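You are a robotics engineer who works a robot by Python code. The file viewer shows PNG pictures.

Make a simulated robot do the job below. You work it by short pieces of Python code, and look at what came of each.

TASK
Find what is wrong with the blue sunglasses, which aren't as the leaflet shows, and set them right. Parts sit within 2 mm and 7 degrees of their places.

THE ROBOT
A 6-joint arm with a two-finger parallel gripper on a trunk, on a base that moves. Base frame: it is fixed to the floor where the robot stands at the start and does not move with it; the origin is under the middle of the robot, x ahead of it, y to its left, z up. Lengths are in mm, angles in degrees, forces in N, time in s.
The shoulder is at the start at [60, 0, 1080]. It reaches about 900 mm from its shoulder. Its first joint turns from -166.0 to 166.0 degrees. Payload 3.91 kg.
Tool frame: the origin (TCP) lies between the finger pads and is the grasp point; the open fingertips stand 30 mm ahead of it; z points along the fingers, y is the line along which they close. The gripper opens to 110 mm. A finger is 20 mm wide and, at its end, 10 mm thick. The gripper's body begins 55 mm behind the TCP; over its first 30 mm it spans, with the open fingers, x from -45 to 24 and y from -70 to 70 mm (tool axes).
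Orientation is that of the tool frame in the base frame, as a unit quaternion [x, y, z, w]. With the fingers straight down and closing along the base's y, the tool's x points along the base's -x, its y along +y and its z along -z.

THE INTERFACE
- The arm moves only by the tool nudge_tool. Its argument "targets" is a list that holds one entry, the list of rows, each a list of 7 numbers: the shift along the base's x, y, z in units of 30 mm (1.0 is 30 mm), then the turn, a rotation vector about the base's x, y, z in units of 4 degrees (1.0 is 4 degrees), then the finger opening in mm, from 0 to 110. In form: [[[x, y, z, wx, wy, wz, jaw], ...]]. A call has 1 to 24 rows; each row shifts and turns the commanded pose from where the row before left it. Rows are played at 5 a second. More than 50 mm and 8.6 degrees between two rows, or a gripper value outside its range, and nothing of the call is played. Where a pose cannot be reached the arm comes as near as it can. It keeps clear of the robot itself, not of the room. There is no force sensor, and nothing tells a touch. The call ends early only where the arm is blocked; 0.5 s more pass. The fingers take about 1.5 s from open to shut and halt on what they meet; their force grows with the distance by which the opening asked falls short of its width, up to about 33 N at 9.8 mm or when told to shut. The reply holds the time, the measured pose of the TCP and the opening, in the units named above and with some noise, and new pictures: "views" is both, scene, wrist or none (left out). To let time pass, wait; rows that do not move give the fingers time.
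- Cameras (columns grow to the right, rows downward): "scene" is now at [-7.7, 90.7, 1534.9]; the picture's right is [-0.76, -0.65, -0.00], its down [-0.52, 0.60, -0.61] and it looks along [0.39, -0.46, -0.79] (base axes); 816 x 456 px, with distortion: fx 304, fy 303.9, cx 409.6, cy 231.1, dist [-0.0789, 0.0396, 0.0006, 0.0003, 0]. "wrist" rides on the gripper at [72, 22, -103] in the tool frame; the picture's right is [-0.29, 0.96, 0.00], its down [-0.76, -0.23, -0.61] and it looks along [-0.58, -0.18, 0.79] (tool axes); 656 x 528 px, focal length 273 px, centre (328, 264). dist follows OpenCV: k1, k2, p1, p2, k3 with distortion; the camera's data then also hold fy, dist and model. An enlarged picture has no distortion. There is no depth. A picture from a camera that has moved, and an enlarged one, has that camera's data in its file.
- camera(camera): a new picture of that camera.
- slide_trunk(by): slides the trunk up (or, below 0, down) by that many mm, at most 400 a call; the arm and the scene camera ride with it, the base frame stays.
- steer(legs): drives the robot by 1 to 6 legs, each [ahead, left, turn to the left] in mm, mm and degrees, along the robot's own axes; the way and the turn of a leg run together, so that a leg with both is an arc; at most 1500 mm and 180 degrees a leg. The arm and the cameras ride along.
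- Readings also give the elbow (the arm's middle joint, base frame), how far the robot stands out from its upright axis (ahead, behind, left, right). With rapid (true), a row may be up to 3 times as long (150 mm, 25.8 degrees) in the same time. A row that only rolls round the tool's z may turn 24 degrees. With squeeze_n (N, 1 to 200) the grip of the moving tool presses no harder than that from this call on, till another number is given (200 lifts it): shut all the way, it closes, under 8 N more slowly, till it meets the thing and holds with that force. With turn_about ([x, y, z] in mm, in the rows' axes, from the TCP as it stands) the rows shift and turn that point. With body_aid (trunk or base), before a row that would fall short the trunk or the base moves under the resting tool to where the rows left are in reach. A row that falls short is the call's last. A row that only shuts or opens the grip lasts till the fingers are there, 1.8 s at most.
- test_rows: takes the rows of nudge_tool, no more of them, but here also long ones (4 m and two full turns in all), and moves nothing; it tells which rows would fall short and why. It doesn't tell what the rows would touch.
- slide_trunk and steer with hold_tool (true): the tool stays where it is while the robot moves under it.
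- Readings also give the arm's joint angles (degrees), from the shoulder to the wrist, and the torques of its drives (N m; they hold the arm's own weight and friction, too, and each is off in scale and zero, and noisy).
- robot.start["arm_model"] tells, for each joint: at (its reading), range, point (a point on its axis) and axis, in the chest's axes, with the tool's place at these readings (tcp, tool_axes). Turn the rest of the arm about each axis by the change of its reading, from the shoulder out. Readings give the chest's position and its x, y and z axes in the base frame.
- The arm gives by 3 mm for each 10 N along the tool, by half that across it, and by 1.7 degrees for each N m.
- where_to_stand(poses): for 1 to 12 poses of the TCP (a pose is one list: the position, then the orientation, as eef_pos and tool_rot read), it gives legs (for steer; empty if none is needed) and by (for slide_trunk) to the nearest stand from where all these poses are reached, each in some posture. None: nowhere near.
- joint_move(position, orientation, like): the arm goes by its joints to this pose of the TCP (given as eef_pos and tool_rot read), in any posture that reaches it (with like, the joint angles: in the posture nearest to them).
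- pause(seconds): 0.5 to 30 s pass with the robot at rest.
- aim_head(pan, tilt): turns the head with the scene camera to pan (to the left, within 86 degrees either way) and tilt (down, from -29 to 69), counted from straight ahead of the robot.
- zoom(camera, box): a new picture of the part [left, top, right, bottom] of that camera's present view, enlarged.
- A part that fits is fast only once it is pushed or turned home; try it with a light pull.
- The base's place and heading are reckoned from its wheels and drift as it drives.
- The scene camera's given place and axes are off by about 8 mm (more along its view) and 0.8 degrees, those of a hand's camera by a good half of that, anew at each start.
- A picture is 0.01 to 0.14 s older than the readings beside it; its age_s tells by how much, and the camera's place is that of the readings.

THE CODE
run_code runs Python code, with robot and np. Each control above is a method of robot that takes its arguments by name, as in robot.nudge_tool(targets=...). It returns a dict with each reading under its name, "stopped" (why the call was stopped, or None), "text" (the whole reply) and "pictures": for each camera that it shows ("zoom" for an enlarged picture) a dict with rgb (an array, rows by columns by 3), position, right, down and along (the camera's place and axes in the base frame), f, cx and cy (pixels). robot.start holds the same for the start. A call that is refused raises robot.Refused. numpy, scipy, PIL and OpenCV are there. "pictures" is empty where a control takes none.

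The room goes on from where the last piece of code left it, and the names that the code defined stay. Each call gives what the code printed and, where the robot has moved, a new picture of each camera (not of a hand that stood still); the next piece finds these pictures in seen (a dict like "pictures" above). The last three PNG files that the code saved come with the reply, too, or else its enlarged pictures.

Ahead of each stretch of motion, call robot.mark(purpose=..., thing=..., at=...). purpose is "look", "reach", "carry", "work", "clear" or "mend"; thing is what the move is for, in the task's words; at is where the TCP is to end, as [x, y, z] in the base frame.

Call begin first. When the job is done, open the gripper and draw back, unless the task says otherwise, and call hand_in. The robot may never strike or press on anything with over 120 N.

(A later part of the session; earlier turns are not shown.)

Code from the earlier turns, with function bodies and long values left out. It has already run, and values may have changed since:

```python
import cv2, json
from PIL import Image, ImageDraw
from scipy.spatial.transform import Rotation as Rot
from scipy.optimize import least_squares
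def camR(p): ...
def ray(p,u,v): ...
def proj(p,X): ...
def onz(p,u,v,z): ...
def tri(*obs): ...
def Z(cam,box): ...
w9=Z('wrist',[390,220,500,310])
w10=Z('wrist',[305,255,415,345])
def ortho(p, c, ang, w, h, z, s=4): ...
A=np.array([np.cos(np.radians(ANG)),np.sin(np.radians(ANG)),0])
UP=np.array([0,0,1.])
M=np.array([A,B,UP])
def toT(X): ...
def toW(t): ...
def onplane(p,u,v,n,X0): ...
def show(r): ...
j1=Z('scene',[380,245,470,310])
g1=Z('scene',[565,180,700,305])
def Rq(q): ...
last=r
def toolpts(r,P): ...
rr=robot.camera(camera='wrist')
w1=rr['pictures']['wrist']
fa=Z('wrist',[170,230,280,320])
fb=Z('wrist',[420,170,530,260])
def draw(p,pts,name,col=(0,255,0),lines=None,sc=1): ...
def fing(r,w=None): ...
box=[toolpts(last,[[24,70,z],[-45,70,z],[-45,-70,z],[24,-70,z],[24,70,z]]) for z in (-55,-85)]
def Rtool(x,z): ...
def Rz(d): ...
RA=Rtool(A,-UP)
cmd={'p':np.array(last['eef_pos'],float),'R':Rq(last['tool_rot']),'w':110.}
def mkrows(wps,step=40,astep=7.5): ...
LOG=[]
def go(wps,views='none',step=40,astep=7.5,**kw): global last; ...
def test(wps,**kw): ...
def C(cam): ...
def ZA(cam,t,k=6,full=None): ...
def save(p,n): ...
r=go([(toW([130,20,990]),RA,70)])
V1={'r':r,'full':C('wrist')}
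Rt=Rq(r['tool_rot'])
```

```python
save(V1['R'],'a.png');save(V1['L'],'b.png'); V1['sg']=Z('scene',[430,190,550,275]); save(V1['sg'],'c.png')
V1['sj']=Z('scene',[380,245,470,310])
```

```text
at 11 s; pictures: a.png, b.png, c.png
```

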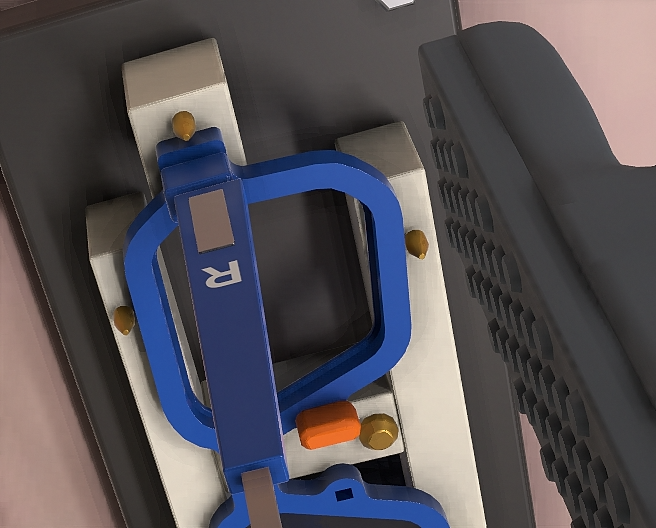

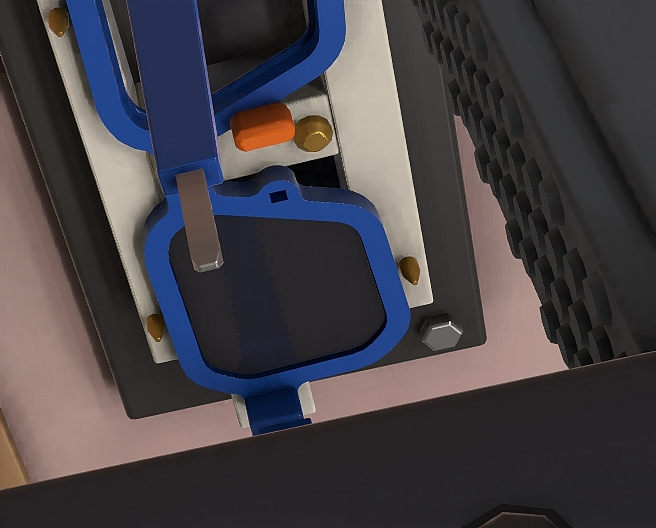

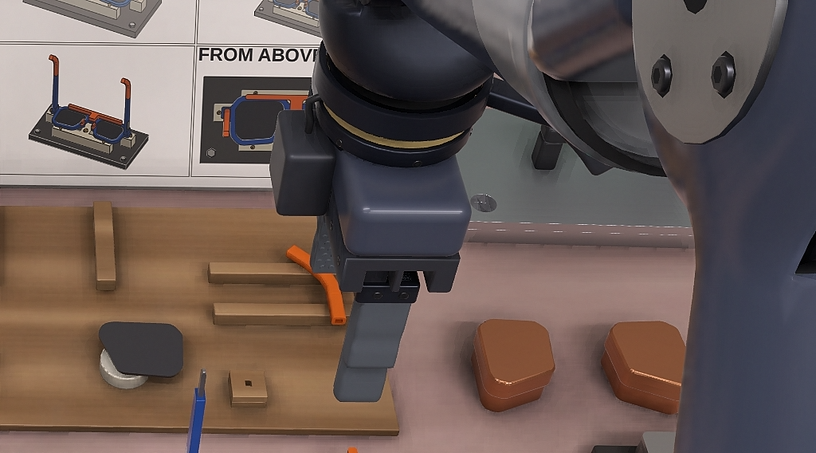

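```python
r=go([(toW([92,85,968]),RA,64),(toW([56,111,915]),RA,58)])
V2={'r':r,'full':C('wrist')}
for n,t,k in [('jig',[10,-10,843],3.2),('R',[40,-10,843],6),('L',[-35,-10,843],6),('lens',[56,111,830],4),('bar',[155,0,830],2.6),('barc',[155,0,830],6),('tip',[160,165,828],3.5),('wire',[70,2,935],6),('padR',[112,88,828],6),('padL',[-112,84,830],6)]:
    V2[n]=ZA('wrist',t,k,V2['full'])
save(V2['jig'],'a.png');save(V2['lens'],'b.png');save(V2['tip'],'c.png')
Rt=Rq(r['tool_rot']); print('cam in tool',Rt.T@(V2['full']['position']-np.array(r['eef_pos'])), cmd['R'].T@(V2['full']['position']-cmd['p']))
```

```text
t 12.7 stopped None T [ 55.74 109.2  915.8 ] err [-0.26 -1.8   0.8 ] rot err [-0.1   0.05 -0.03] w 58.0
cam in tool [  71.97   21.56 -104.12] [  71.79   23.2  -104.9 ]
at 13 s; pictures: scene, wrist, a.png, b.png, c.png
```

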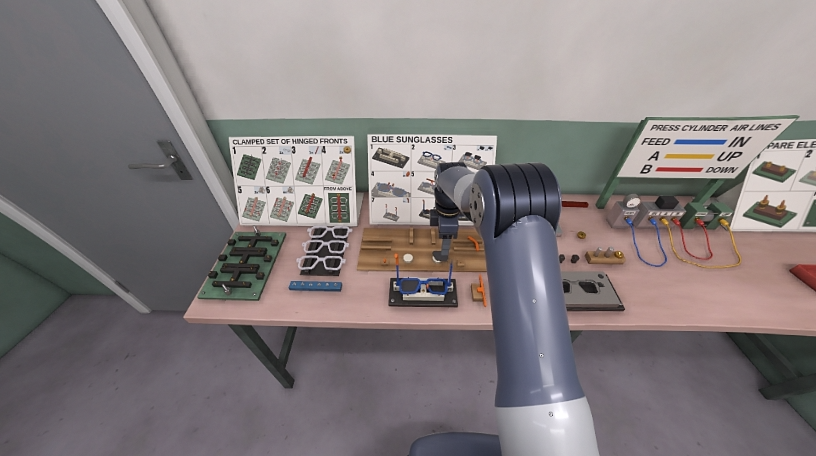

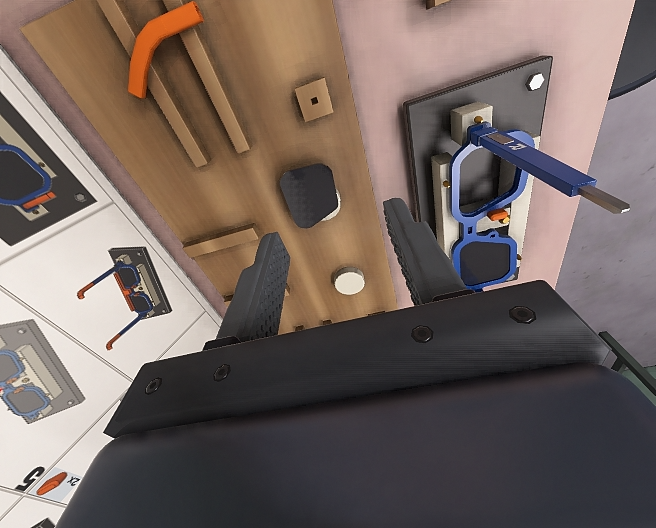

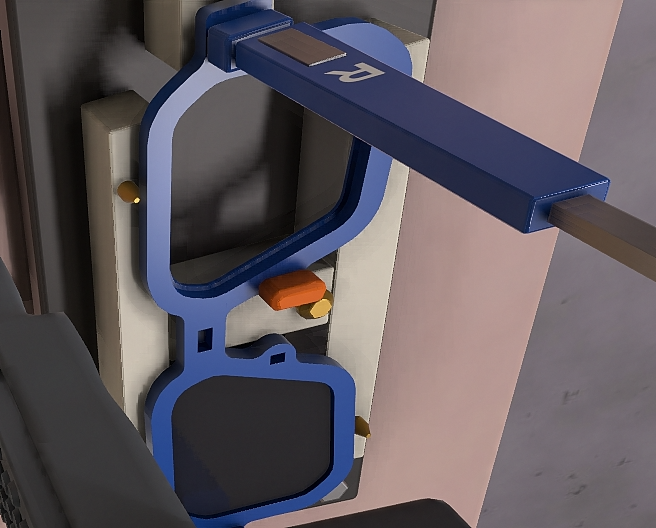

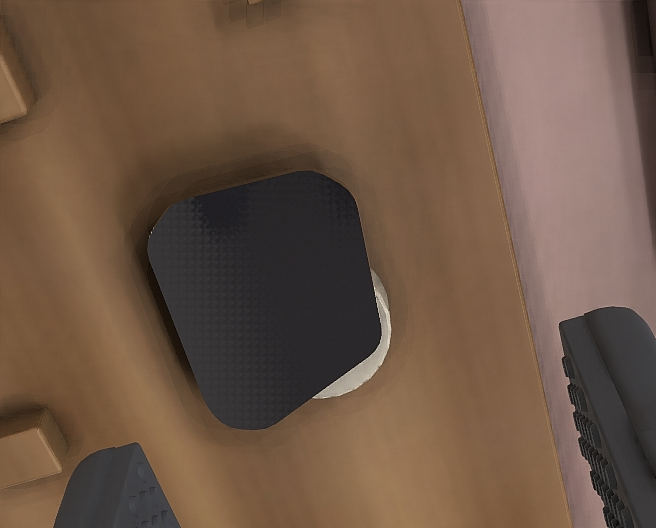

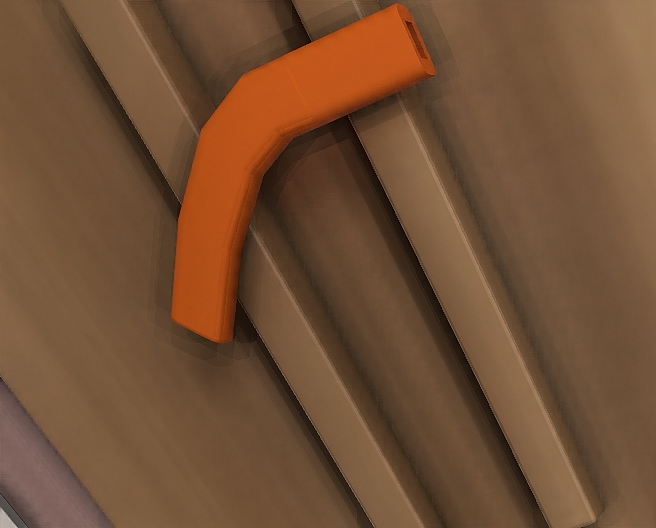

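```python
fc=Z('wrist',[215,215,325,303]); fd=Z('wrist',[350,185,460,273])
def crop(p,c,half=40,sc=8):
    u,v=c; im=Image.fromarray(p['rgb']).crop((int(u-half),int(v-half),int(u+half),int(v+half))).resize((2*half*sc,2*half*sc),Image.BICUBIC)
    return im
def sheet(items,name,half=20,sc=6,cols=5,gamma=0.7):
    n=len(items); rows=(n+cols-1)//cols; S=2*half*sc
    out=Image.new('RGB',(cols*(S+4),rows*(S+4)),'white'); d=ImageDraw.Draw(out)
    for i,(lab,p,c) in enumerate(items):
        Mx=np.array([[1/sc,0,c[0]-half+0.5/sc],[0,1/sc,c[1]-half+0.5/sc]],np.float32)
        a=cv2.warpAffine(np.ascontiguousarray(p['rgb']),Mx,(S,S),flags=cv2.INTER_CUBIC|cv2.WARP_INVERSE_MAP)
        a=(255*(a/255.)**gamma).astype(np.uint8)
        x0,y0=(i%cols)*(S+4),(i//cols)*(S+4); out.paste(Image.fromarray(a),(x0,y0))
        cx,cy=x0+S/2,y0+S/2
        for dx,dy in((1,0),(-1,0),(0,1),(0,-1)): d.line([cx+dx*5,cy+dy*5,cx+dx*16,cy+dy*16],fill=(0,255,0))
        d.text((x0+2,y0+2),f'{lab} {c[0]:.0f},{c[1]:.0f} @{int(cx)},{int(cy)}',fill=(255,255,0))
    out.save(name)
def bright(p,n,g=0.6): Image.fromarray((255*(p['rgb']/255.)**g).astype(np.uint8)).save(n)
bright(fc,'a.png');bright(fd,'b.png'); bright(V2['R'],'c.png',0.8)
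```

```text
at 13 s; pictures: a.png, b.png, c.png
```

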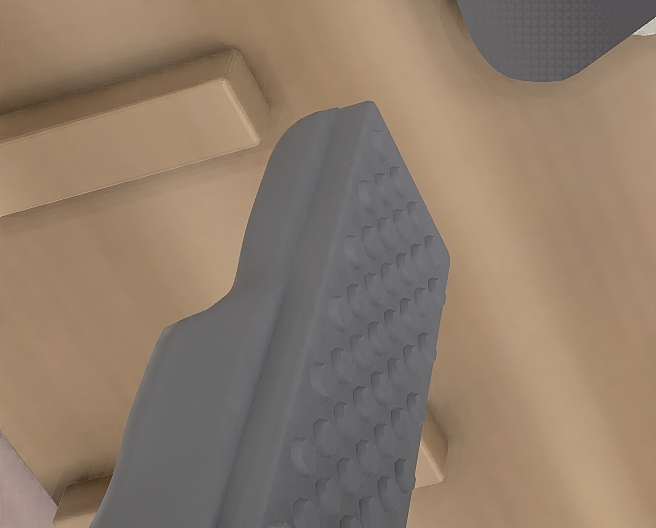

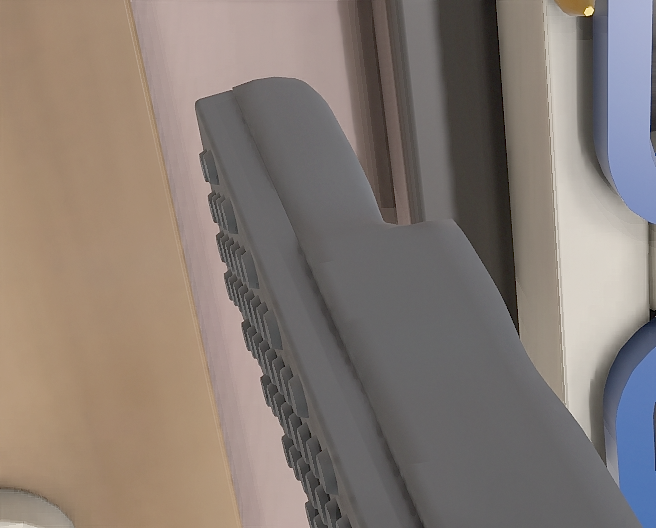

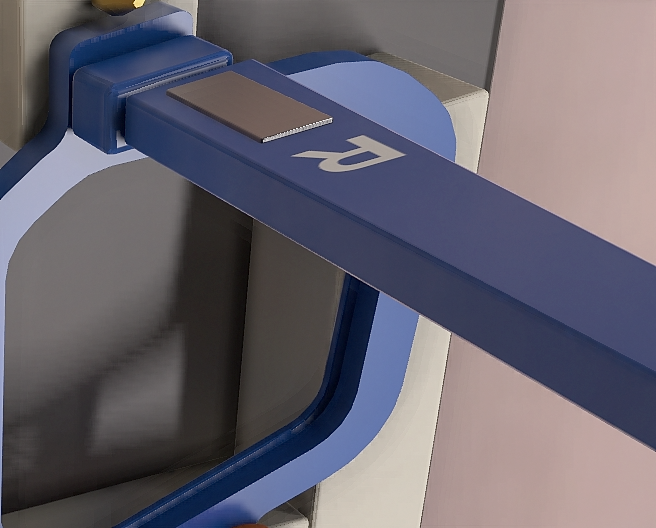

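```python
V2['boltR']=ZA('wrist',[85,-45,820],6,V2['full']); V2['padH']=ZA('wrist',[-5,-5,843],6,V2['full']); V2['pedL']=ZA('wrist',[-42,98,828],6,V2['full'])
def mont(ps,name,g=0.8):
    ims=[(255*(p['rgb']/255.)**g).astype(np.uint8) for p in ps]
    Image.fromarray(np.hstack(ims)).save(name)
mont([V1['padR'],V2['padR']],'a.png'); mont([V2['boltR'],V2['padH']],'b.png'); mont([V1['wire'],V2['wire']],'c.png')
```

```text
at 13 s; pictures: a.png, b.png, c.png
```

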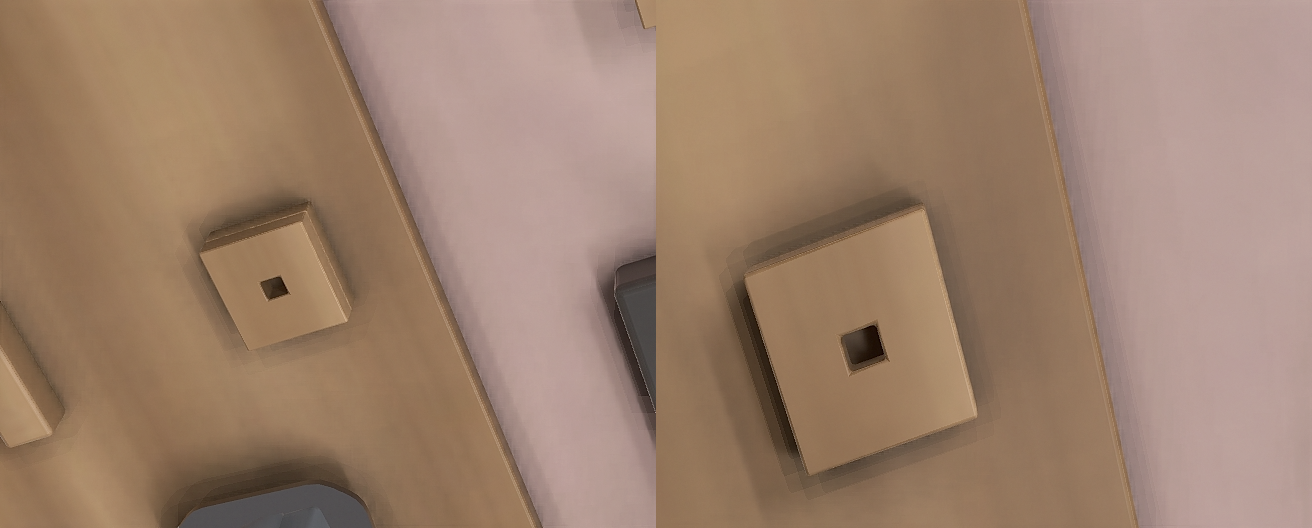

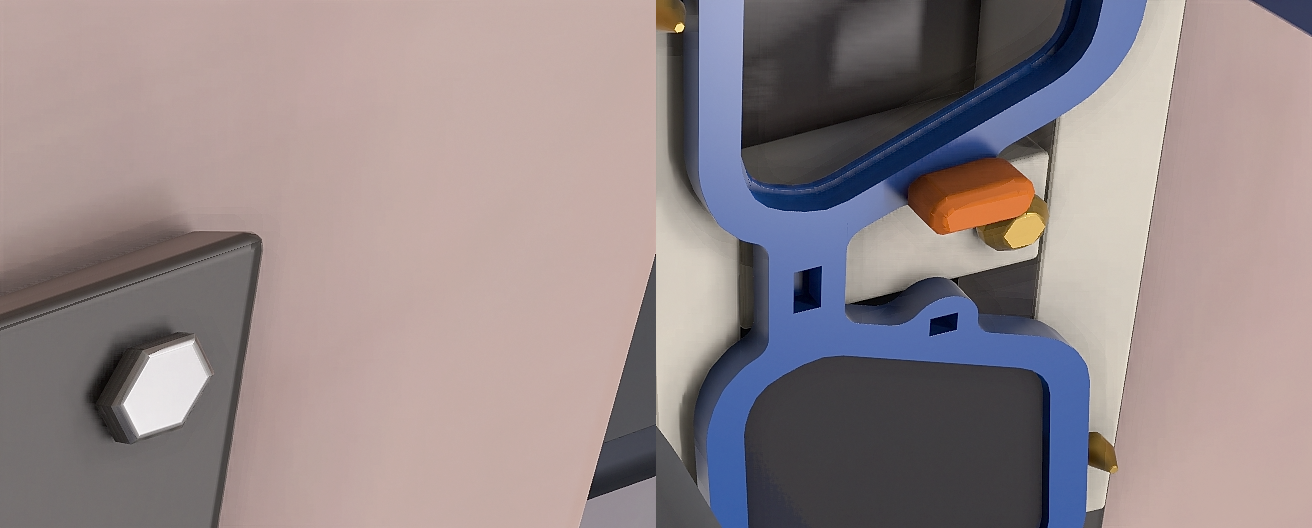

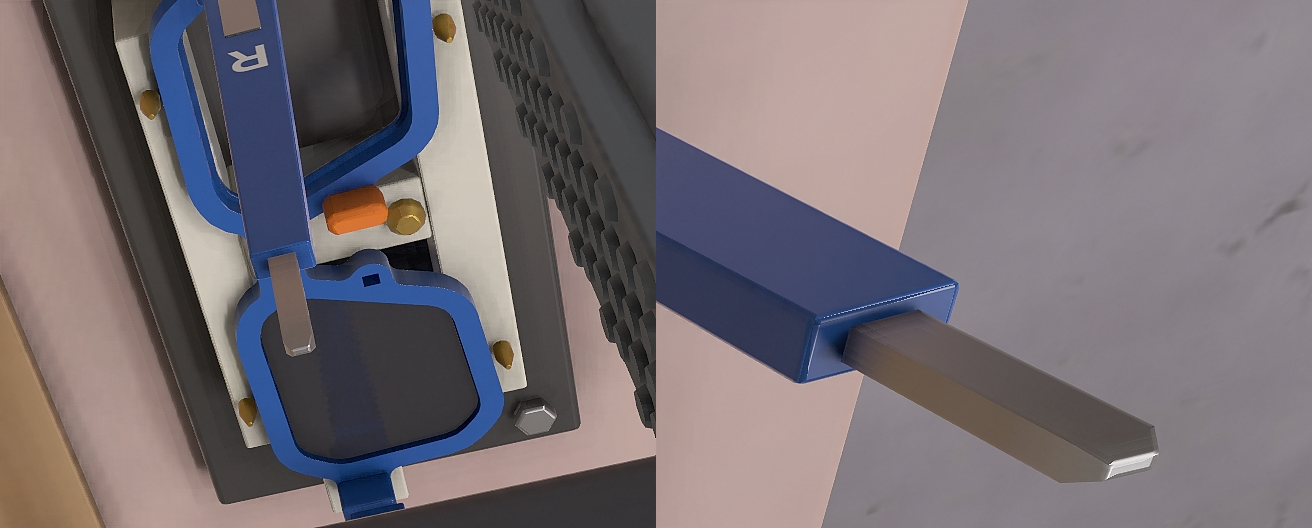

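```python
def nrm(p,u,v):
    if p.get('dist') is not None:
        K=np.array([[p['f'],0,p['cx']],[0,p['fy'],p['cy']],[0,0,1]])
        return cv2.undistortPoints(np.array([[[u,v]]],float),K,np.array(p['dist'],float))[0,0]
    return np.array([(u-p['cx'])/p['f'],(v-p['cy'])/p['f']])
RC0=np.array([[-0.2922,0.9564,0],[-0.7593,-0.2321,-0.608],[-0.5815,-0.1774,0.794]])
def ortho3(R): u,s,vt=np.linalg.svd(R); return u@vt
RC0=ortho3(RC0); TC0=np.array([72.1,21.7,-103.4])
VIEWS={}; OBS=[]
def addview(n,p,kind='w',sp=0.8,sr=0.1): VIEWS[n]=dict(pos=np.array(p['position'],float),R=ortho3(camR(p)),kind=kind,sp=sp,sr=sr)
def ob(v,p,s=1.5,**pts):
    for k,uv in pts.items(): OBS.append((v,k,nrm(p,*uv),s/p['f']))
addview('V1',V1['full']);addview('V2',V2['full']);addview('W0',w9,sp=2.5,sr=0.3);addview('S',j1,'s',8,0.8)
ob('V1',V1['R'],pinTR=(125,332),pinBR=(422,257),pinR=(186,139),padHole=(345,494),brass=(381,436),pl1=(189,197),pl2=(226,189),pl3=(234,243),pl4=(199,251))
ob('V1',V1['L'],padHole=(278,197),pinBL=(414,283),pinTL=(157,340),boltL=(441,334),brass=(316,137),wire=(208,266))
ob('V1',V1['padR'],hh=(274.5,288),h1=(201,251),h2=(301,222),h3=(347,321),h4=(248,350))
ob('V1',V1['jig'],boltR=(350,45))
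ob('V2',V2['padR'],hh=(208,347.5),h1=(89,277),h2=(266,207),h3=(321,416),h4=(153,473))
ob('V2',V2['boltR'],boltR=(166,388))
ob('V2',V2['padH'],pinTR=(23,27),bridge=(151.5,290),padHole=(288,324),brass=(365,230),pinBL=(458,469))
ob('V2',V2['R'],pl1=(167,92),pl2=(232,71),pl3=(332,119),pl4=(263,140))
ob('V2',V2['wire'],wire=(475,465))
ob('W0',w9,brass=(376,301),boltR=(178,142),bridge=(329,366),padHole=(388,339)); ob('W0',w10,hh=(391,206))
ob('S',j1,padHole=(367,290),bridge=(394,254),brass=(395,313),boltL=(181,381),boltR=(608,387),hh=(652,120),wire=(593,102),pinTL=(291,220),pinTR=(497,223))
FO=[(109.9,-1,1,nrm(fa,392,79)),(109.9,-1,-1,nrm(fa,481,226)),(109.9,1,1,nrm(fb,86,102)),(109.9,1,-1,nrm(fb,103,304)),
    (70,-1,1,nrm(V1['lens'],308,207)),(70,-1,-1,nrm(V1['lens'],388,357)),(70,1,1,nrm(V1['R'],420,46)),
    (58,-1,1,nrm(fc,373,100)),(58,-1,-1,nrm(fc,450,258)),(58,1,1,nrm(fd,196,101))]
def rv(x): return Rot.from_rotvec(np.radians(x)).as_matrix()
CAL={}
def BA(verbose=True):
    vn=list(VIEWS); cnt={}
    for v,k,_,_ in OBS: cnt.setdefault(k,set()).add(v)
    pn=[k for k in cnt if len(cnt[k])>1]
    X0=[]
    for k in pn:
        Aa=np.zeros((3,3));b=np.zeros(3)
        for v,kk,n,s in OBS:
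            if kk==k:
                d=VIEWS[v]['R'].T@np.r_[n,1];d/=np.linalg.norm(d);Mm=np.eye(3)-np.outer(d,d);Aa+=Mm;b+=Mm@VIEWS[v]['pos']
        X0.append(np.linalg.solve(Aa,b))
    x0=np.r_[np.zeros(6),9,0.5,np.zeros(6*len(vn)),np.ravel(X0)]
    def unpack(x):
        dt,dr=x[:3],x[3:6]; RC=rv(dr)@RC0; P={}
        for i,n in enumerate(vn):
            V=VIEWS[n]; e=x[8+6*i:14+6*i]
            if V['kind']=='w':
                Rt=V['R'].T@RC0; tcp=V['pos']-Rt@TC0+e[:3]; Rt=rv(e[3:])@Rt
                P[n]=(tcp+Rt@(TC0+dt),RC@Rt.T,tcp,Rt)
            else: P[n]=(V['pos']+e[:3],V['R']@rv(e[3:]).T,None,None)
        return dt,dr,RC,P,dict(zip(pn,x[8+6*len(vn):].reshape(-1,3)))
    def res(x,det=False):
        dt,dr,RC,P,X=unpack(x); o=[dt/4,dr/0.45,[(x[6]-9)/1,(x[7]-0.5)/0.4]]; D=[]
        for i,n in enumerate(vn): e=x[8+6*i:14+6*i]; o+= [e[:3]/VIEWS[n]['sp'],e[3:]/VIEWS[n]['sr']]
        for w,sy,sx,n in FO:
            c=RC@(np.array([sx*x[6],sy*(w/2+x[7]),30])-TC0-dt); e=(c[:2]/c[2]-n)/(2.5/1630); o.append(e); D.append((('F',w,sy,sx),e))
        for v,k,n,s in OBS:
            if k in X: c=P[v][1]@(X[k]-P[v][0]); e=(c[:2]/c[2]-n)/s; o.append(e); D.append(((v,k),e))
        return D if det else np.concatenate(o)
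    S=least_squares(res,x0,loss='soft_l1',f_scale=2,x_scale='jac')
    dt,dr,RC,P,X=unpack(S.x); CAL.update(dt=dt,dr=dr,RC=RC,P=P,X=X,hx=S.x[6],dy=S.x[7])
    if verbose:
        cov=np.linalg.inv(S.jac.T@S.jac); sd=np.sqrt(np.diag(cov))
        print('dt',dt,sd[:3],'dr',dr,sd[3:6],'hx,dy',S.x[6:8],'cost',S.cost)
        for i,n in enumerate(vn): print(n,M@S.x[8+6*i:11+6*i],M@S.x[11+6*i:14+6*i], toT(P[n][2]) if P[n][2] is not None else '')
        print('big',[(k,np.round(e,1).tolist()) for k,e in res(S.x,True) if np.abs(e).max()>2])
        for k in X: print(k,toT(X[k]),end='; ')
        print()
def cal(p,v):
    q=dict(p); q['position']=CAL['P'][v][0]; q['right'],q['down'],q['along']=CAL['P'][v][1]; return q
BA()
```

```text
dt [ 3.93 -1.61  1.61] [0.74 0.69 0.8 ] dr [ 0.04  0.03 -0.3 ] [0.26 0.24 0.13] hx,dy [9.68 0.63] cost 19.3854836068958
V1 [-0.02 -0.38 -0.03] [-0.03 -0.02  0.02] [130.93  19.72 990.74]
V2 [-0.13  0.23 -0.07] [ 0.02  0.03 -0.02] [ 55.59 109.38 916.34]
W0 [1.65 0.95 1.97] [ 0.08  0.03 -0.18] [ 310.54 -155.41 1136.01]
S [ -1.5    5.3  -11.78] [ 0.51 -0.12  0.94] 
big [(('F', 109.9, 1, -1), [-0.3, -3.4]), (('F', 70, -1, -1), [0.4, 2.3])]
pinTR [ 38.32  30.64 836.9 ]; padHole [-14.81  -1.74 834.98]; brass [ -4.26 -11.52 832.52]; pl1 [ 68.54  11.87 847.54]; pl2 [ 68.36   5.64 847.03]; pl3 [ 68.55   6.1  865.52]; pl4 [ 68.54  11.78 865.52]; pinBL [-45.34 -24.83 836.72]; pinTL [-46.29  31.14 836.06]; boltL [-88.65 -31.19 811.9 ]; wire [ 65.6    9.71 938.69]; hh [111.65 103.96 815.54]; h1 [121.26 114.05 813.64]; h2 [121.64  94.25 815.59]; h3 [101.83  94.27 815.15]; h4 [102.07 113.75 815.69]; boltR [ 80.4  -31.97 814.14]; bridge [ -3.92  15.46 835.08];
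at 13 s; pictures: none, as the robot has not moved
```

```python
def orthoT(p,c,w,h,z,s=10,g=0.75,grid=10,lines=None):
    W,H=int(w*s),int(h*s)
    uu,vv=np.meshgrid(c[0]+(np.arange(W)-W/2)/s,c[1]+(H/2-np.arange(H))/s)
    X=toW(np.stack([uu,vv,np.full_like(uu,z)],-1).reshape(-1,3))
    q=proj(p,X).reshape(H,W,2).astype(np.float32)
    a=cv2.remap(np.ascontiguousarray(p['rgb']),q[...,0],q[...,1],cv2.INTER_CUBIC)
    im=Image.fromarray((255*(a/255.)**g).astype(np.uint8)); d=ImageDraw.Draw(im)
    px=lambda x,y:((x-c[0])*s+W/2,H/2-(y-c[1])*s)
    if grid:
        for x in np.arange(np.ceil((c[0]-w/2)/grid)*grid,c[0]+w/2,grid):
            d.text((px(x,0)[0]+2,0),f'{x:.0f}',fill=(255,255,0))
            for y in np.arange(np.ceil((c[1]-h/2)/grid)*grid,c[1]+h/2,grid):
                u,v=px(x,y); d.line([u-3,v,u+3,v],fill=(255,255,0)); d.line([u,v-3,u,v+3],fill=(255,255,0))
        for y in np.arange(np.ceil((c[1]-h/2)/grid)*grid,c[1]+h/2,grid): d.text((0,px(0,y)[1]),f'{y:.0f}',fill=(255,255,0))
    for L in lines or []: d.line([px(x,y) for x,y in np.array(L)[:,:2]],fill=(0,255,0))
    return np.array(im)
def lensmask(p,seed,th=None):
    a=cv2.GaussianBlur(p['rgb'],(3,3),0).astype(int)
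    m=((a[...,0]-a[...,2])<12)&(a.max(2)<110)
    m=cv2.morphologyEx(m.astype(np.uint8),cv2.MORPH_OPEN,np.ones((5,5),np.uint8))
    n,lab=cv2.connectedComponents(m); mm=(lab==lab[seed[1],seed[0]]).astype(np.uint8)
    cs,_=cv2.findContours(mm,cv2.RETR_EXTERNAL,cv2.CHAIN_APPROX_NONE); return max(cs,key=len)[:,0,:].astype(float)
def onzT(p,uv,z): return np.array([toT(onz(p,u,v,z)) for u,v in np.atleast_2d(uv)])
lc=lensmask(V2['lens'],(270,300)); ZL=819
LO=onzT(cal(V2['lens'],'V2'),lc[::6],ZL); print(LO.min(0),LO.max(0))
ims=[orthoT(cal(p,v),(55,122),64,64,ZL,7,lines=[LO]) for p,v in((V2['lens'],'V2'),(V1['lens'],'V1'),(j1,'S'))]
Image.fromarray(np.hstack(ims)).save('a.png')
ims=[orthoT(cal(p,v),(-4,5),150,64,835,8) for p,v in((V1['jig'],'V1'),(V2['jig'],'V2'))]
Image.fromarray(np.vstack(ims)).save('b.png')
```

```text
[ 26.77 106.22 819.  ] [ 75.7  147.16 819.  ]
at 13 s; pictures: a.png, b.png
```

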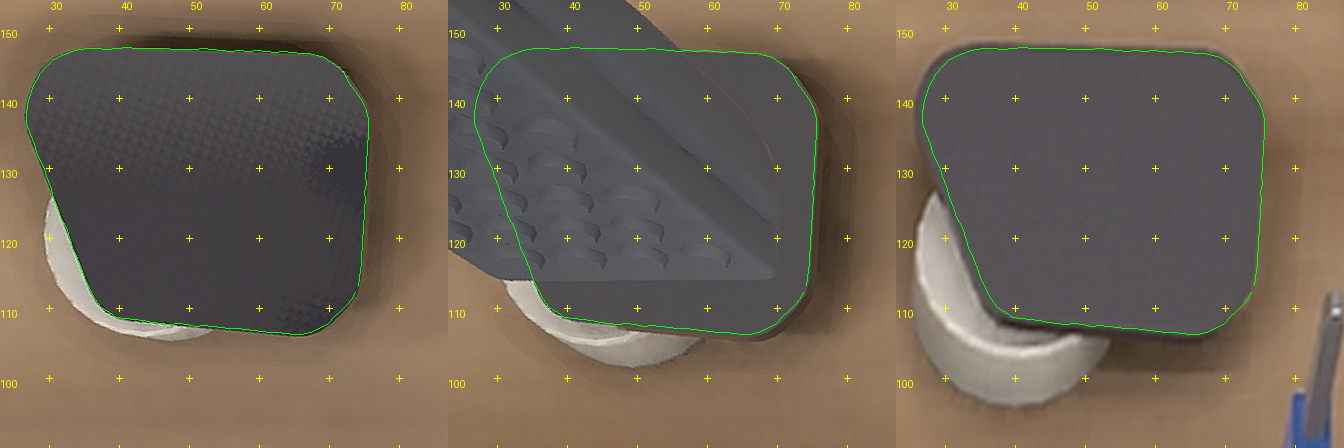

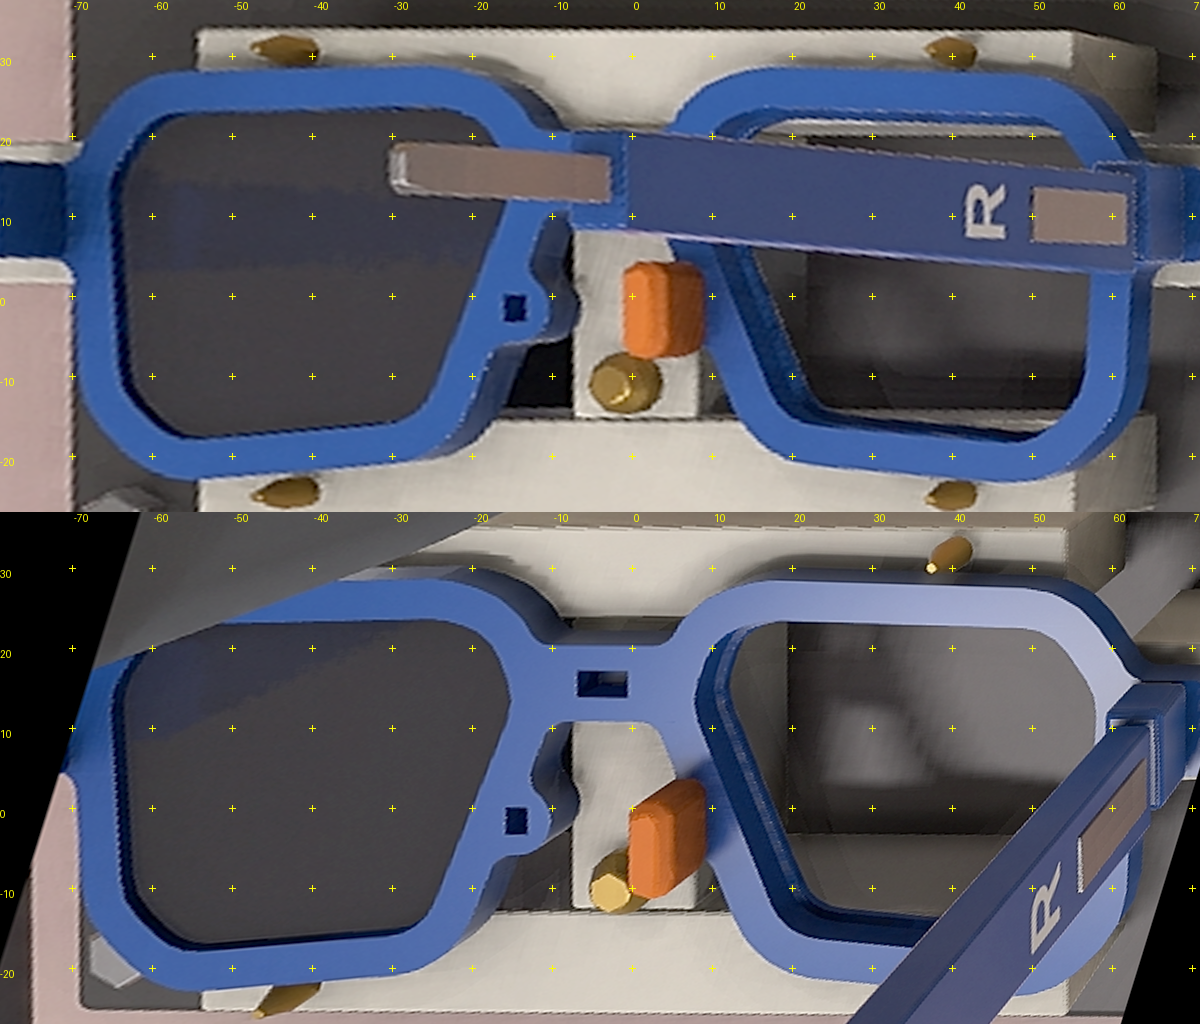

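```python
from scipy.ndimage import map_coordinates, gaussian_filter1d
def resample(P,n=200,sm=1.0):
    P=np.r_[P,P[:1]]; s=np.r_[0,np.cumsum(np.linalg.norm(np.diff(P,axis=0),axis=1))]
    t=np.linspace(0,s[-1],n,endpoint=False); Q=np.c_[np.interp(t,s,P[:,0]),np.interp(t,s,P[:,1])]
    return gaussian_filter1d(Q,sm,axis=0,mode='wrap')
def normals(Q):
    t=np.roll(Q,-2,0)-np.roll(Q,2,0); n=np.c_[t[:,1],-t[:,0]]; n/=np.linalg.norm(n,axis=1)[:,None]
    return n*np.sign(np.sum(n*(Q-Q.mean(0))))
def edges(p,Q,z,fun,rng=1.5,minq=8):
    N=normals(Q); ts=np.arange(-rng,rng+1e-6,0.05); out=[]
    img=cv2.GaussianBlur(fun(p['rgb'].astype(np.float32)),(0,0),0.8); H,W=img.shape
    for i,(q,n) in enumerate(zip(Q,N)):
        X=toW(np.c_[q+ts[:,None]*n,np.full(len(ts),z)]); uv=proj(p,X)
        if uv.min()<2 or uv[:,0].max()>W-3 or uv[:,1].max()>H-3: continue
        f=map_coordinates(img,[uv[:,1],uv[:,0]],order=1); g=gaussian_filter1d(f,2,order=1,mode='nearest')*10
        k=np.argmax(g)
        if g[k]>minq and 2<k<len(ts)-3: out.append((i,*(q+ts[k]*n)))
    return np.array(out)
L0=resample(onzT(cal(V2['lens'],'V2'),lc,819)[:,:2],200,1.5)
E=edges(cal(V2['lens'],'V2'),L0,819,lambda a:a[...,0],1.0,5); print(len(E))
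L0=resample(E[:,1:],200,1.0); LC=L0.mean(0); LS=L0-LC; print('lens centre',LC,L0.min(0),L0.max(0))
def R2(d): c,s=np.cos(np.radians(d)),np.sin(np.radians(d)); return np.array([[c,-s],[s,c]])
def fitshape(S,E,x0,off=True):
    N=normals(S); idx=E[:,0].astype(int)
    def f(x): return np.sum(((E[:,1:]-x[:2])@R2(x[2])-S[idx])*N[idx],1)-(x[3] if off else 0)
    r=least_squares(f,x0,loss='cauchy',f_scale=0.1); e=f(r.x); return r.x,np.mean(np.abs(e)<0.2),len(e)
topblue=lambda a:np.where(a[...,2]-a[...,0]>30,a[...,2],60).astype(np.float32)
for v,ps in(('V1',[V1['R']]),('V2',[V2['jig'],V2['padH']])):
    x=np.array([33.8,4.0,0,0.3])
    for it in range(3):
        E=np.vstack([edges(cal(p,v),LS@R2(x[2]).T+x[:2],835,topblue,1.5 if it==0 else 0.9,20) for p in ps]); x,fr,n=fitshape(LS,E,x)
    print(v,x,fr,n)
RIM=x.copy()
for nm,sel in(('top',(LS[:,1]>15)&(LS[:,0]>-13)&(LS[:,0]<12)),('bot',(LS[:,1]<-15)&(LS[:,0]>-9)&(LS[:,0]<12))):
    c=np.polyfit(LS[sel,0],LS[sel,1],1); print(nm,np.degrees(np.arctan(c[0])),c[1])
ims=[orthoT(cal(p,v),(33,4),64,56,835,10,lines=[LS@R2(x[2]).T+x[:2]]) for p,v in((V1['R'],'V1'),(V2['jig'],'V2'))]
Image.fromarray(np.hstack(ims)).save('a.png')
```

```text
165
lens centre [ 52.55 128.24] [ 26.52 106.03] [ 75.78 147.9 ]
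V1 [34.05  4.19  0.26  0.4 ] 0.7245508982035929 167
V2 [34.16  4.02  0.32  0.29] 0.6348547717842323 241
top -1.5930885421647043 19.316481466637743
bot -5.307997097602809 -21.089409506915736
at 13 s; pictures: a.png
```

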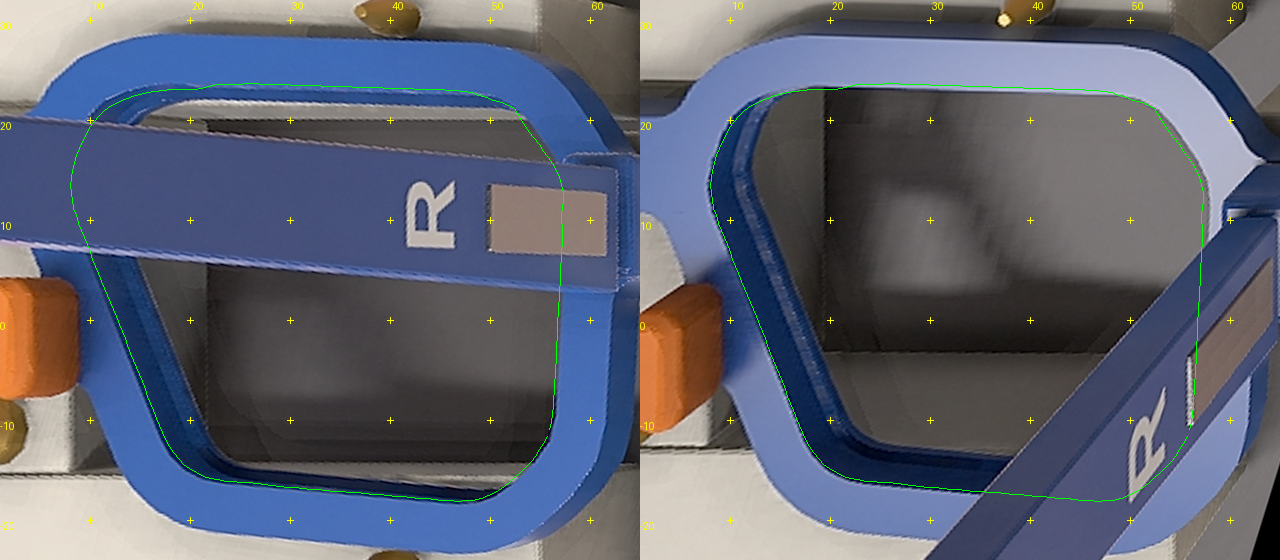

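```python
L0=resample(onzT(cal(V2['lens'],'V2'),lc,819)[:,:2],200,1.5); LC=L0.mean(0); LS=L0-LC; print(LC)
for nm,sel in(('top',(LS[:,1]>15)&(LS[:,0]>-13)&(LS[:,0]<12)),('bot',(LS[:,1]<-15)&(LS[:,0]>-9)&(LS[:,0]<12))):
    c=np.polyfit(LS[sel,0],LS[sel,1],1); print(nm,np.degrees(np.arctan(c[0])),c[1])
RL=Rz(-3.3)@RA
robot.mark(purpose='reach',thing='right lens',at=toW([41.8,127.8,847.5]).tolist())
r=go([(toW([42.2,129.2,875]),RL,49),(toW([42.2,129.2,855]),RL,49,12)])
V3={'r':r,'full':C('wrist')}
for n,t,k in [('lens',[50,128,819],3),('lensR',[66,128,819],6),('lensN',[48,110,819],6),('lensF',[48,146,819],6),('padR',[112,104,815],5),('R',[35,4,835],4),('padH',[-8,5,835],6),('pedL',[-42,118,816],6)]:
    V3[n]=ZA('wrist',t,k,V3['full'])
V3['s']=Z('scene',[400,228,480,273])
bright(V3['lens'],'a.png',0.7); mont([V3['lensR'],V3['lensN']],'b.png',0.7); bright(V3['s'],'c.png',0.8)
```

```text
[ 52.52 128.09]
top -1.46483224300654 18.75837836777811
bot -4.925770640215069 -20.74937683279532
t 13.9 stopped None T [ 41.36 126.77 854.  ] err [-0.84 -2.43 -1.  ] rot err [ 0.1  -0.05 -0.11] w 49.2
at 14 s; pictures: scene, wrist, a.png, b.png, c.png
```

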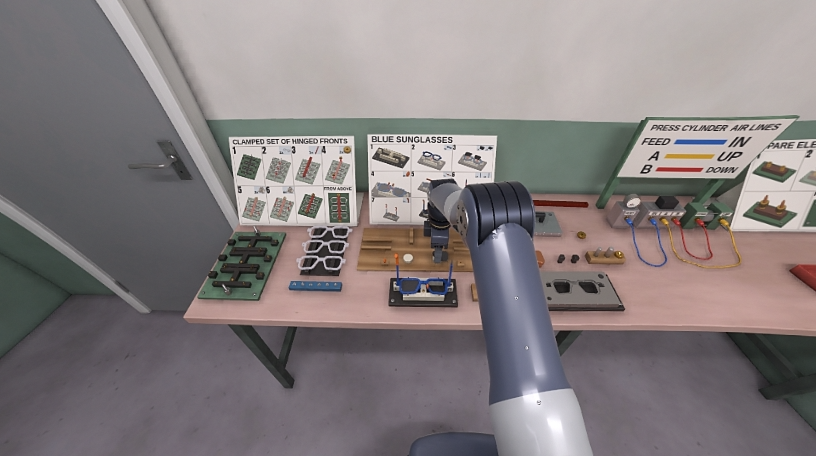

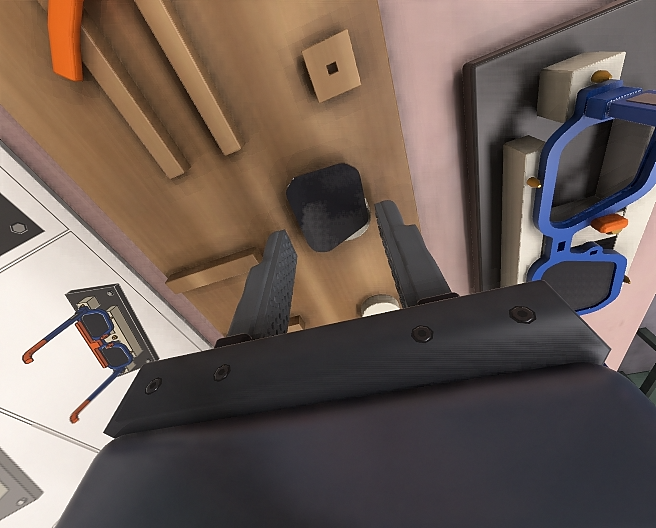

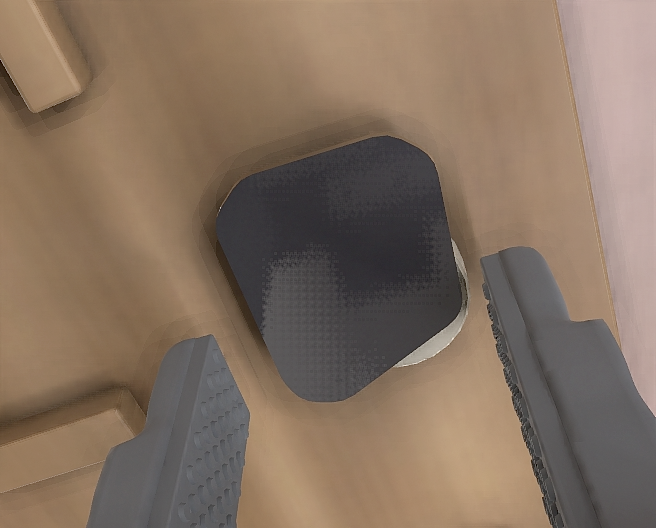

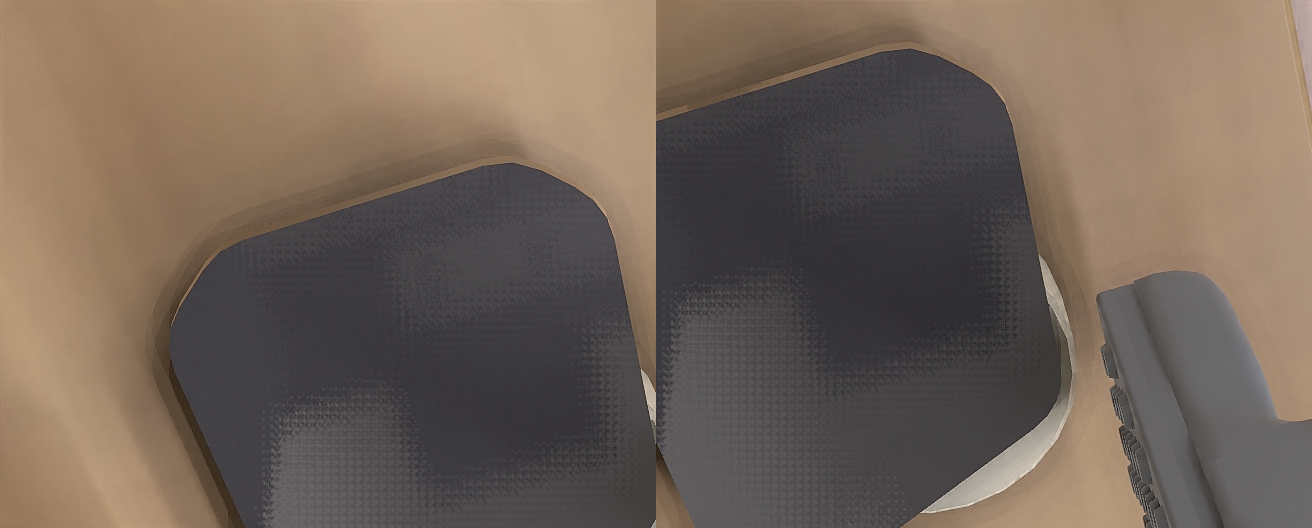

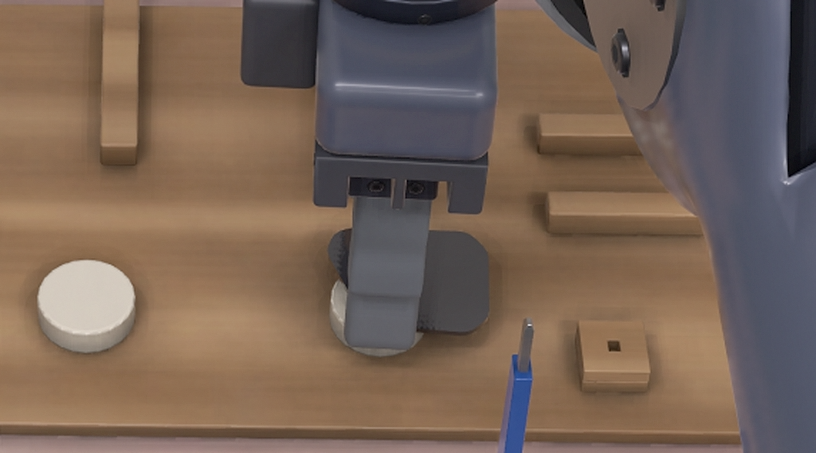

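```python
addview('V3',V3['full'])
mont([V3['padR'],V3['padH']],'a.png'); mont([V3['R'],V3['lensF']],'b.png',0.7)
```

```text
at 14 s; pictures: a.png, b.png
```

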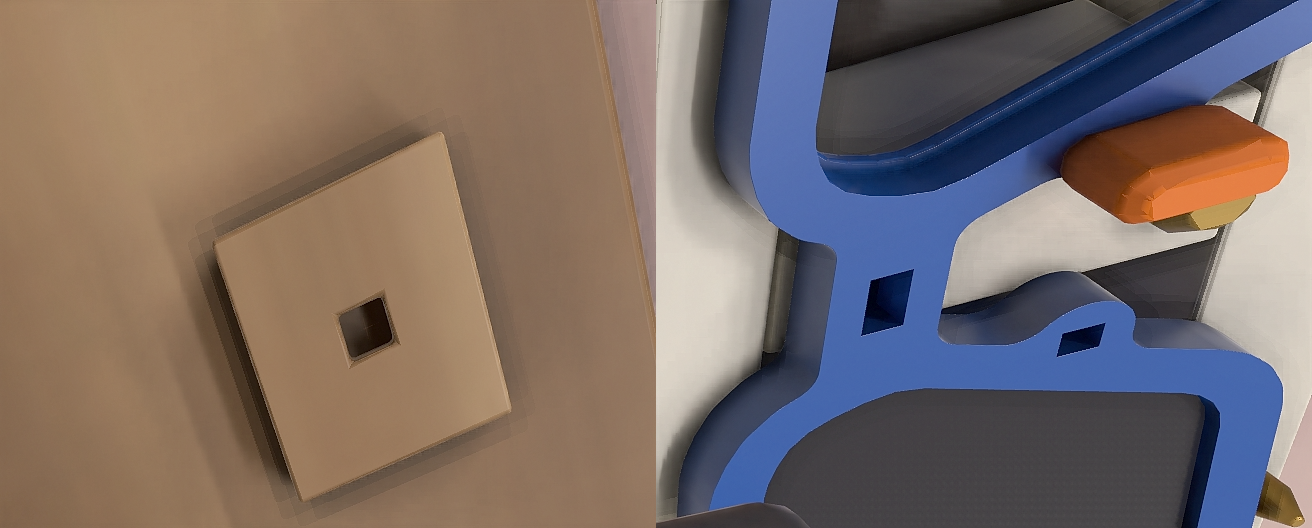

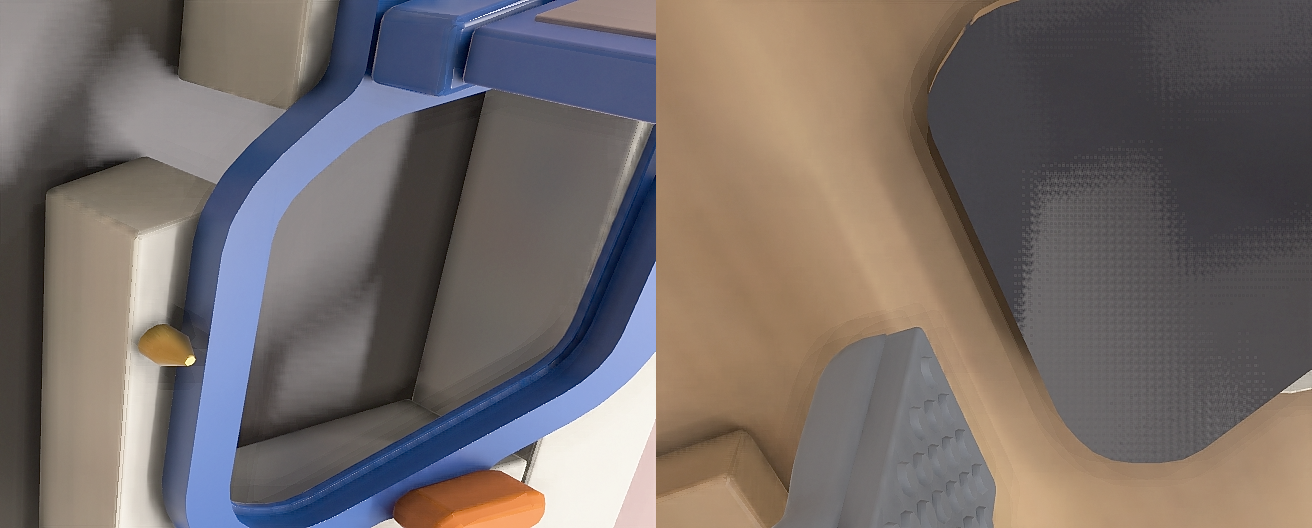

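```python
ob('V3',V3['padR'],hh=(367.5,329),h1=(215,244),h2=(442,132),h3=(511,410),h4=(303,500))
ob('V3',V3['padH'],bridge=(231.5,302.5),padHole=(425,339.5),pinBL=(643,521))
ob('V3',V3['R'],pinTR=(190,360),pl1=(535,19))
FO+=[(49.1,-1,1,nrm(V3['lensF'],263,327)),(49.1,1,1,nrm(V3['lensN'],442,294))]
BA()
def lensmask(p,seed,k=3):
    a=cv2.GaussianBlur(p['rgb'],(3,3),0).astype(int)
    m=((a[...,0]-a[...,2])<k)&(a.max(2)<110)
    m=cv2.morphologyEx(m.astype(np.uint8),cv2.MORPH_OPEN,np.ones((5,5),np.uint8))
    n,lab=cv2.connectedComponents(m); mm=(lab==lab[seed[1],seed[0]]).astype(np.uint8)
    cs,_=cv2.findContours(mm,cv2.RETR_EXTERNAL,cv2.CHAIN_APPROX_NONE); return max(cs,key=len)[:,0,:].astype(float)
lc2=lensmask(V2['lens'],(270,300),6); lc3=lensmask(V3['lens'],(350,220),6)
for z in (817,818,819,820,821):
    a2=onzT(cal(V2['lens'],'V2'),lc2,z); a3=onzT(cal(V3['lens'],'V3'),lc3,z)
    print(z,a2.min(0)[:2],a2.max(0)[:2],'|',a3.min(0)[:2],a3.max(0)[:2],cv2.contourArea(a2[:,:2].astype(np.float32))**.5,cv2.contourArea(a3[:,:2].astype(np.float32))**.5)
def tp(v,P): return CAL['P'][v][2]+np.atleast_2d(np.array(P,float))@CAL['P'][v][3].T
def fingv(v,w):
    L=[]
    for s in(-1,1): L.append(tp(v,[[9.7,s*w/2,30],[-9.7,s*w/2,30],[-9.7,s*(w/2+10),30],[9.7,s*(w/2+10),30],[9.7,s*w/2,30]]))
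    return L
L3=onzT(cal(V3['lens'],'V3'),lc3[::4],819)
draw(cal(V3['s'],'S'),None,'a.png',lines=fingv('V3',49)+[toW(L3)],sc=2)
draw(cal(V3['lensF'],'V3'),None,'b.png',lines=[toW(L3-[0,0,2.5])])
```

```text
dt [ 4.2  -1.82  1.5 ] [0.66 0.59 0.72] dr [ 0.08 -0.06 -0.34] [0.22 0.21 0.13] hx,dy [9.7 0.7] cost 21.587050073714693
V1 [-0.16 -0.47 -0.02] [-0.03 -0.02  0.03] [130.79  19.63 990.75]
V2 [-0.49  0.09 -0.18] [ 0.02  0.03 -0.03] [ 55.23 109.24 916.23]
W0 [1.89 0.74 1.83] [ 0.04  0.01 -0.2 ] [ 310.79 -155.63 1135.87]
S [ -1.18   5.31 -10.71] [ 0.45 -0.06  0.94] 
V3 [0.47 0.27 0.11] [-0.01  0.01  0.01] [ 41.52 128.69 855.23]
big [(('F', 109.9, 1, -1), [-0.4, -3.5]), (('F', 70, -1, -1), [0.3, 2.4])]
pinTR [ 37.98  30.37 836.98]; padHole [-15.22  -2.07 835.11]; brass [ -4.68 -11.86 832.64]; pl1 [ 68.18  11.6  847.57]; pl2 [ 68.01   5.36 847.05]; pl3 [ 68.22   5.85 865.55]; pl4 [ 68.21  11.54 865.54]; pinBL [-46.03 -25.29 836.68]; pinTL [-46.71  30.81 836.25]; boltL [-89.11 -31.62 812.21]; wire [ 65.36   9.55 938.8 ]; hh [111.29 103.81 815.3 ]; h1 [121.01 113.72 813.98]; h2 [121.17  94.05 815.07]; h3 [101.48  94.08 814.98]; h4 [101.62 113.57 815.36]; boltR [ 80.04 -32.32 814.17]; bridge [ -4.3   15.16 835.25]; 
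817 [ 25.38 106.21] [ 74.71 147.4 ] | [ 25.21 106.11] [ 74.81 147.51] 41.21528241109039 41.41322072072877
818 [ 25.91 106.13] [ 75.   147.11] | [ 25.86 106.09] [ 75.1 147.2] 41.01041239030881 41.11764495323966
819 [ 26.44 106.05] [ 75.28 146.83] | [ 26.52 106.08] [ 75.4  146.89] 40.80554197796092 40.82206896591621
820 [ 26.96 105.96] [ 75.56 146.54] | [ 27.17 106.06] [ 75.7  146.58] 40.60067120163027 40.52649319360076
821 [ 27.49 105.88] [ 75.84 146.25] | [ 27.82 106.05] [ 76.   146.27] 40.39580119909715 40.230916653613946
at 14 s; pictures: a.png, b.png
```

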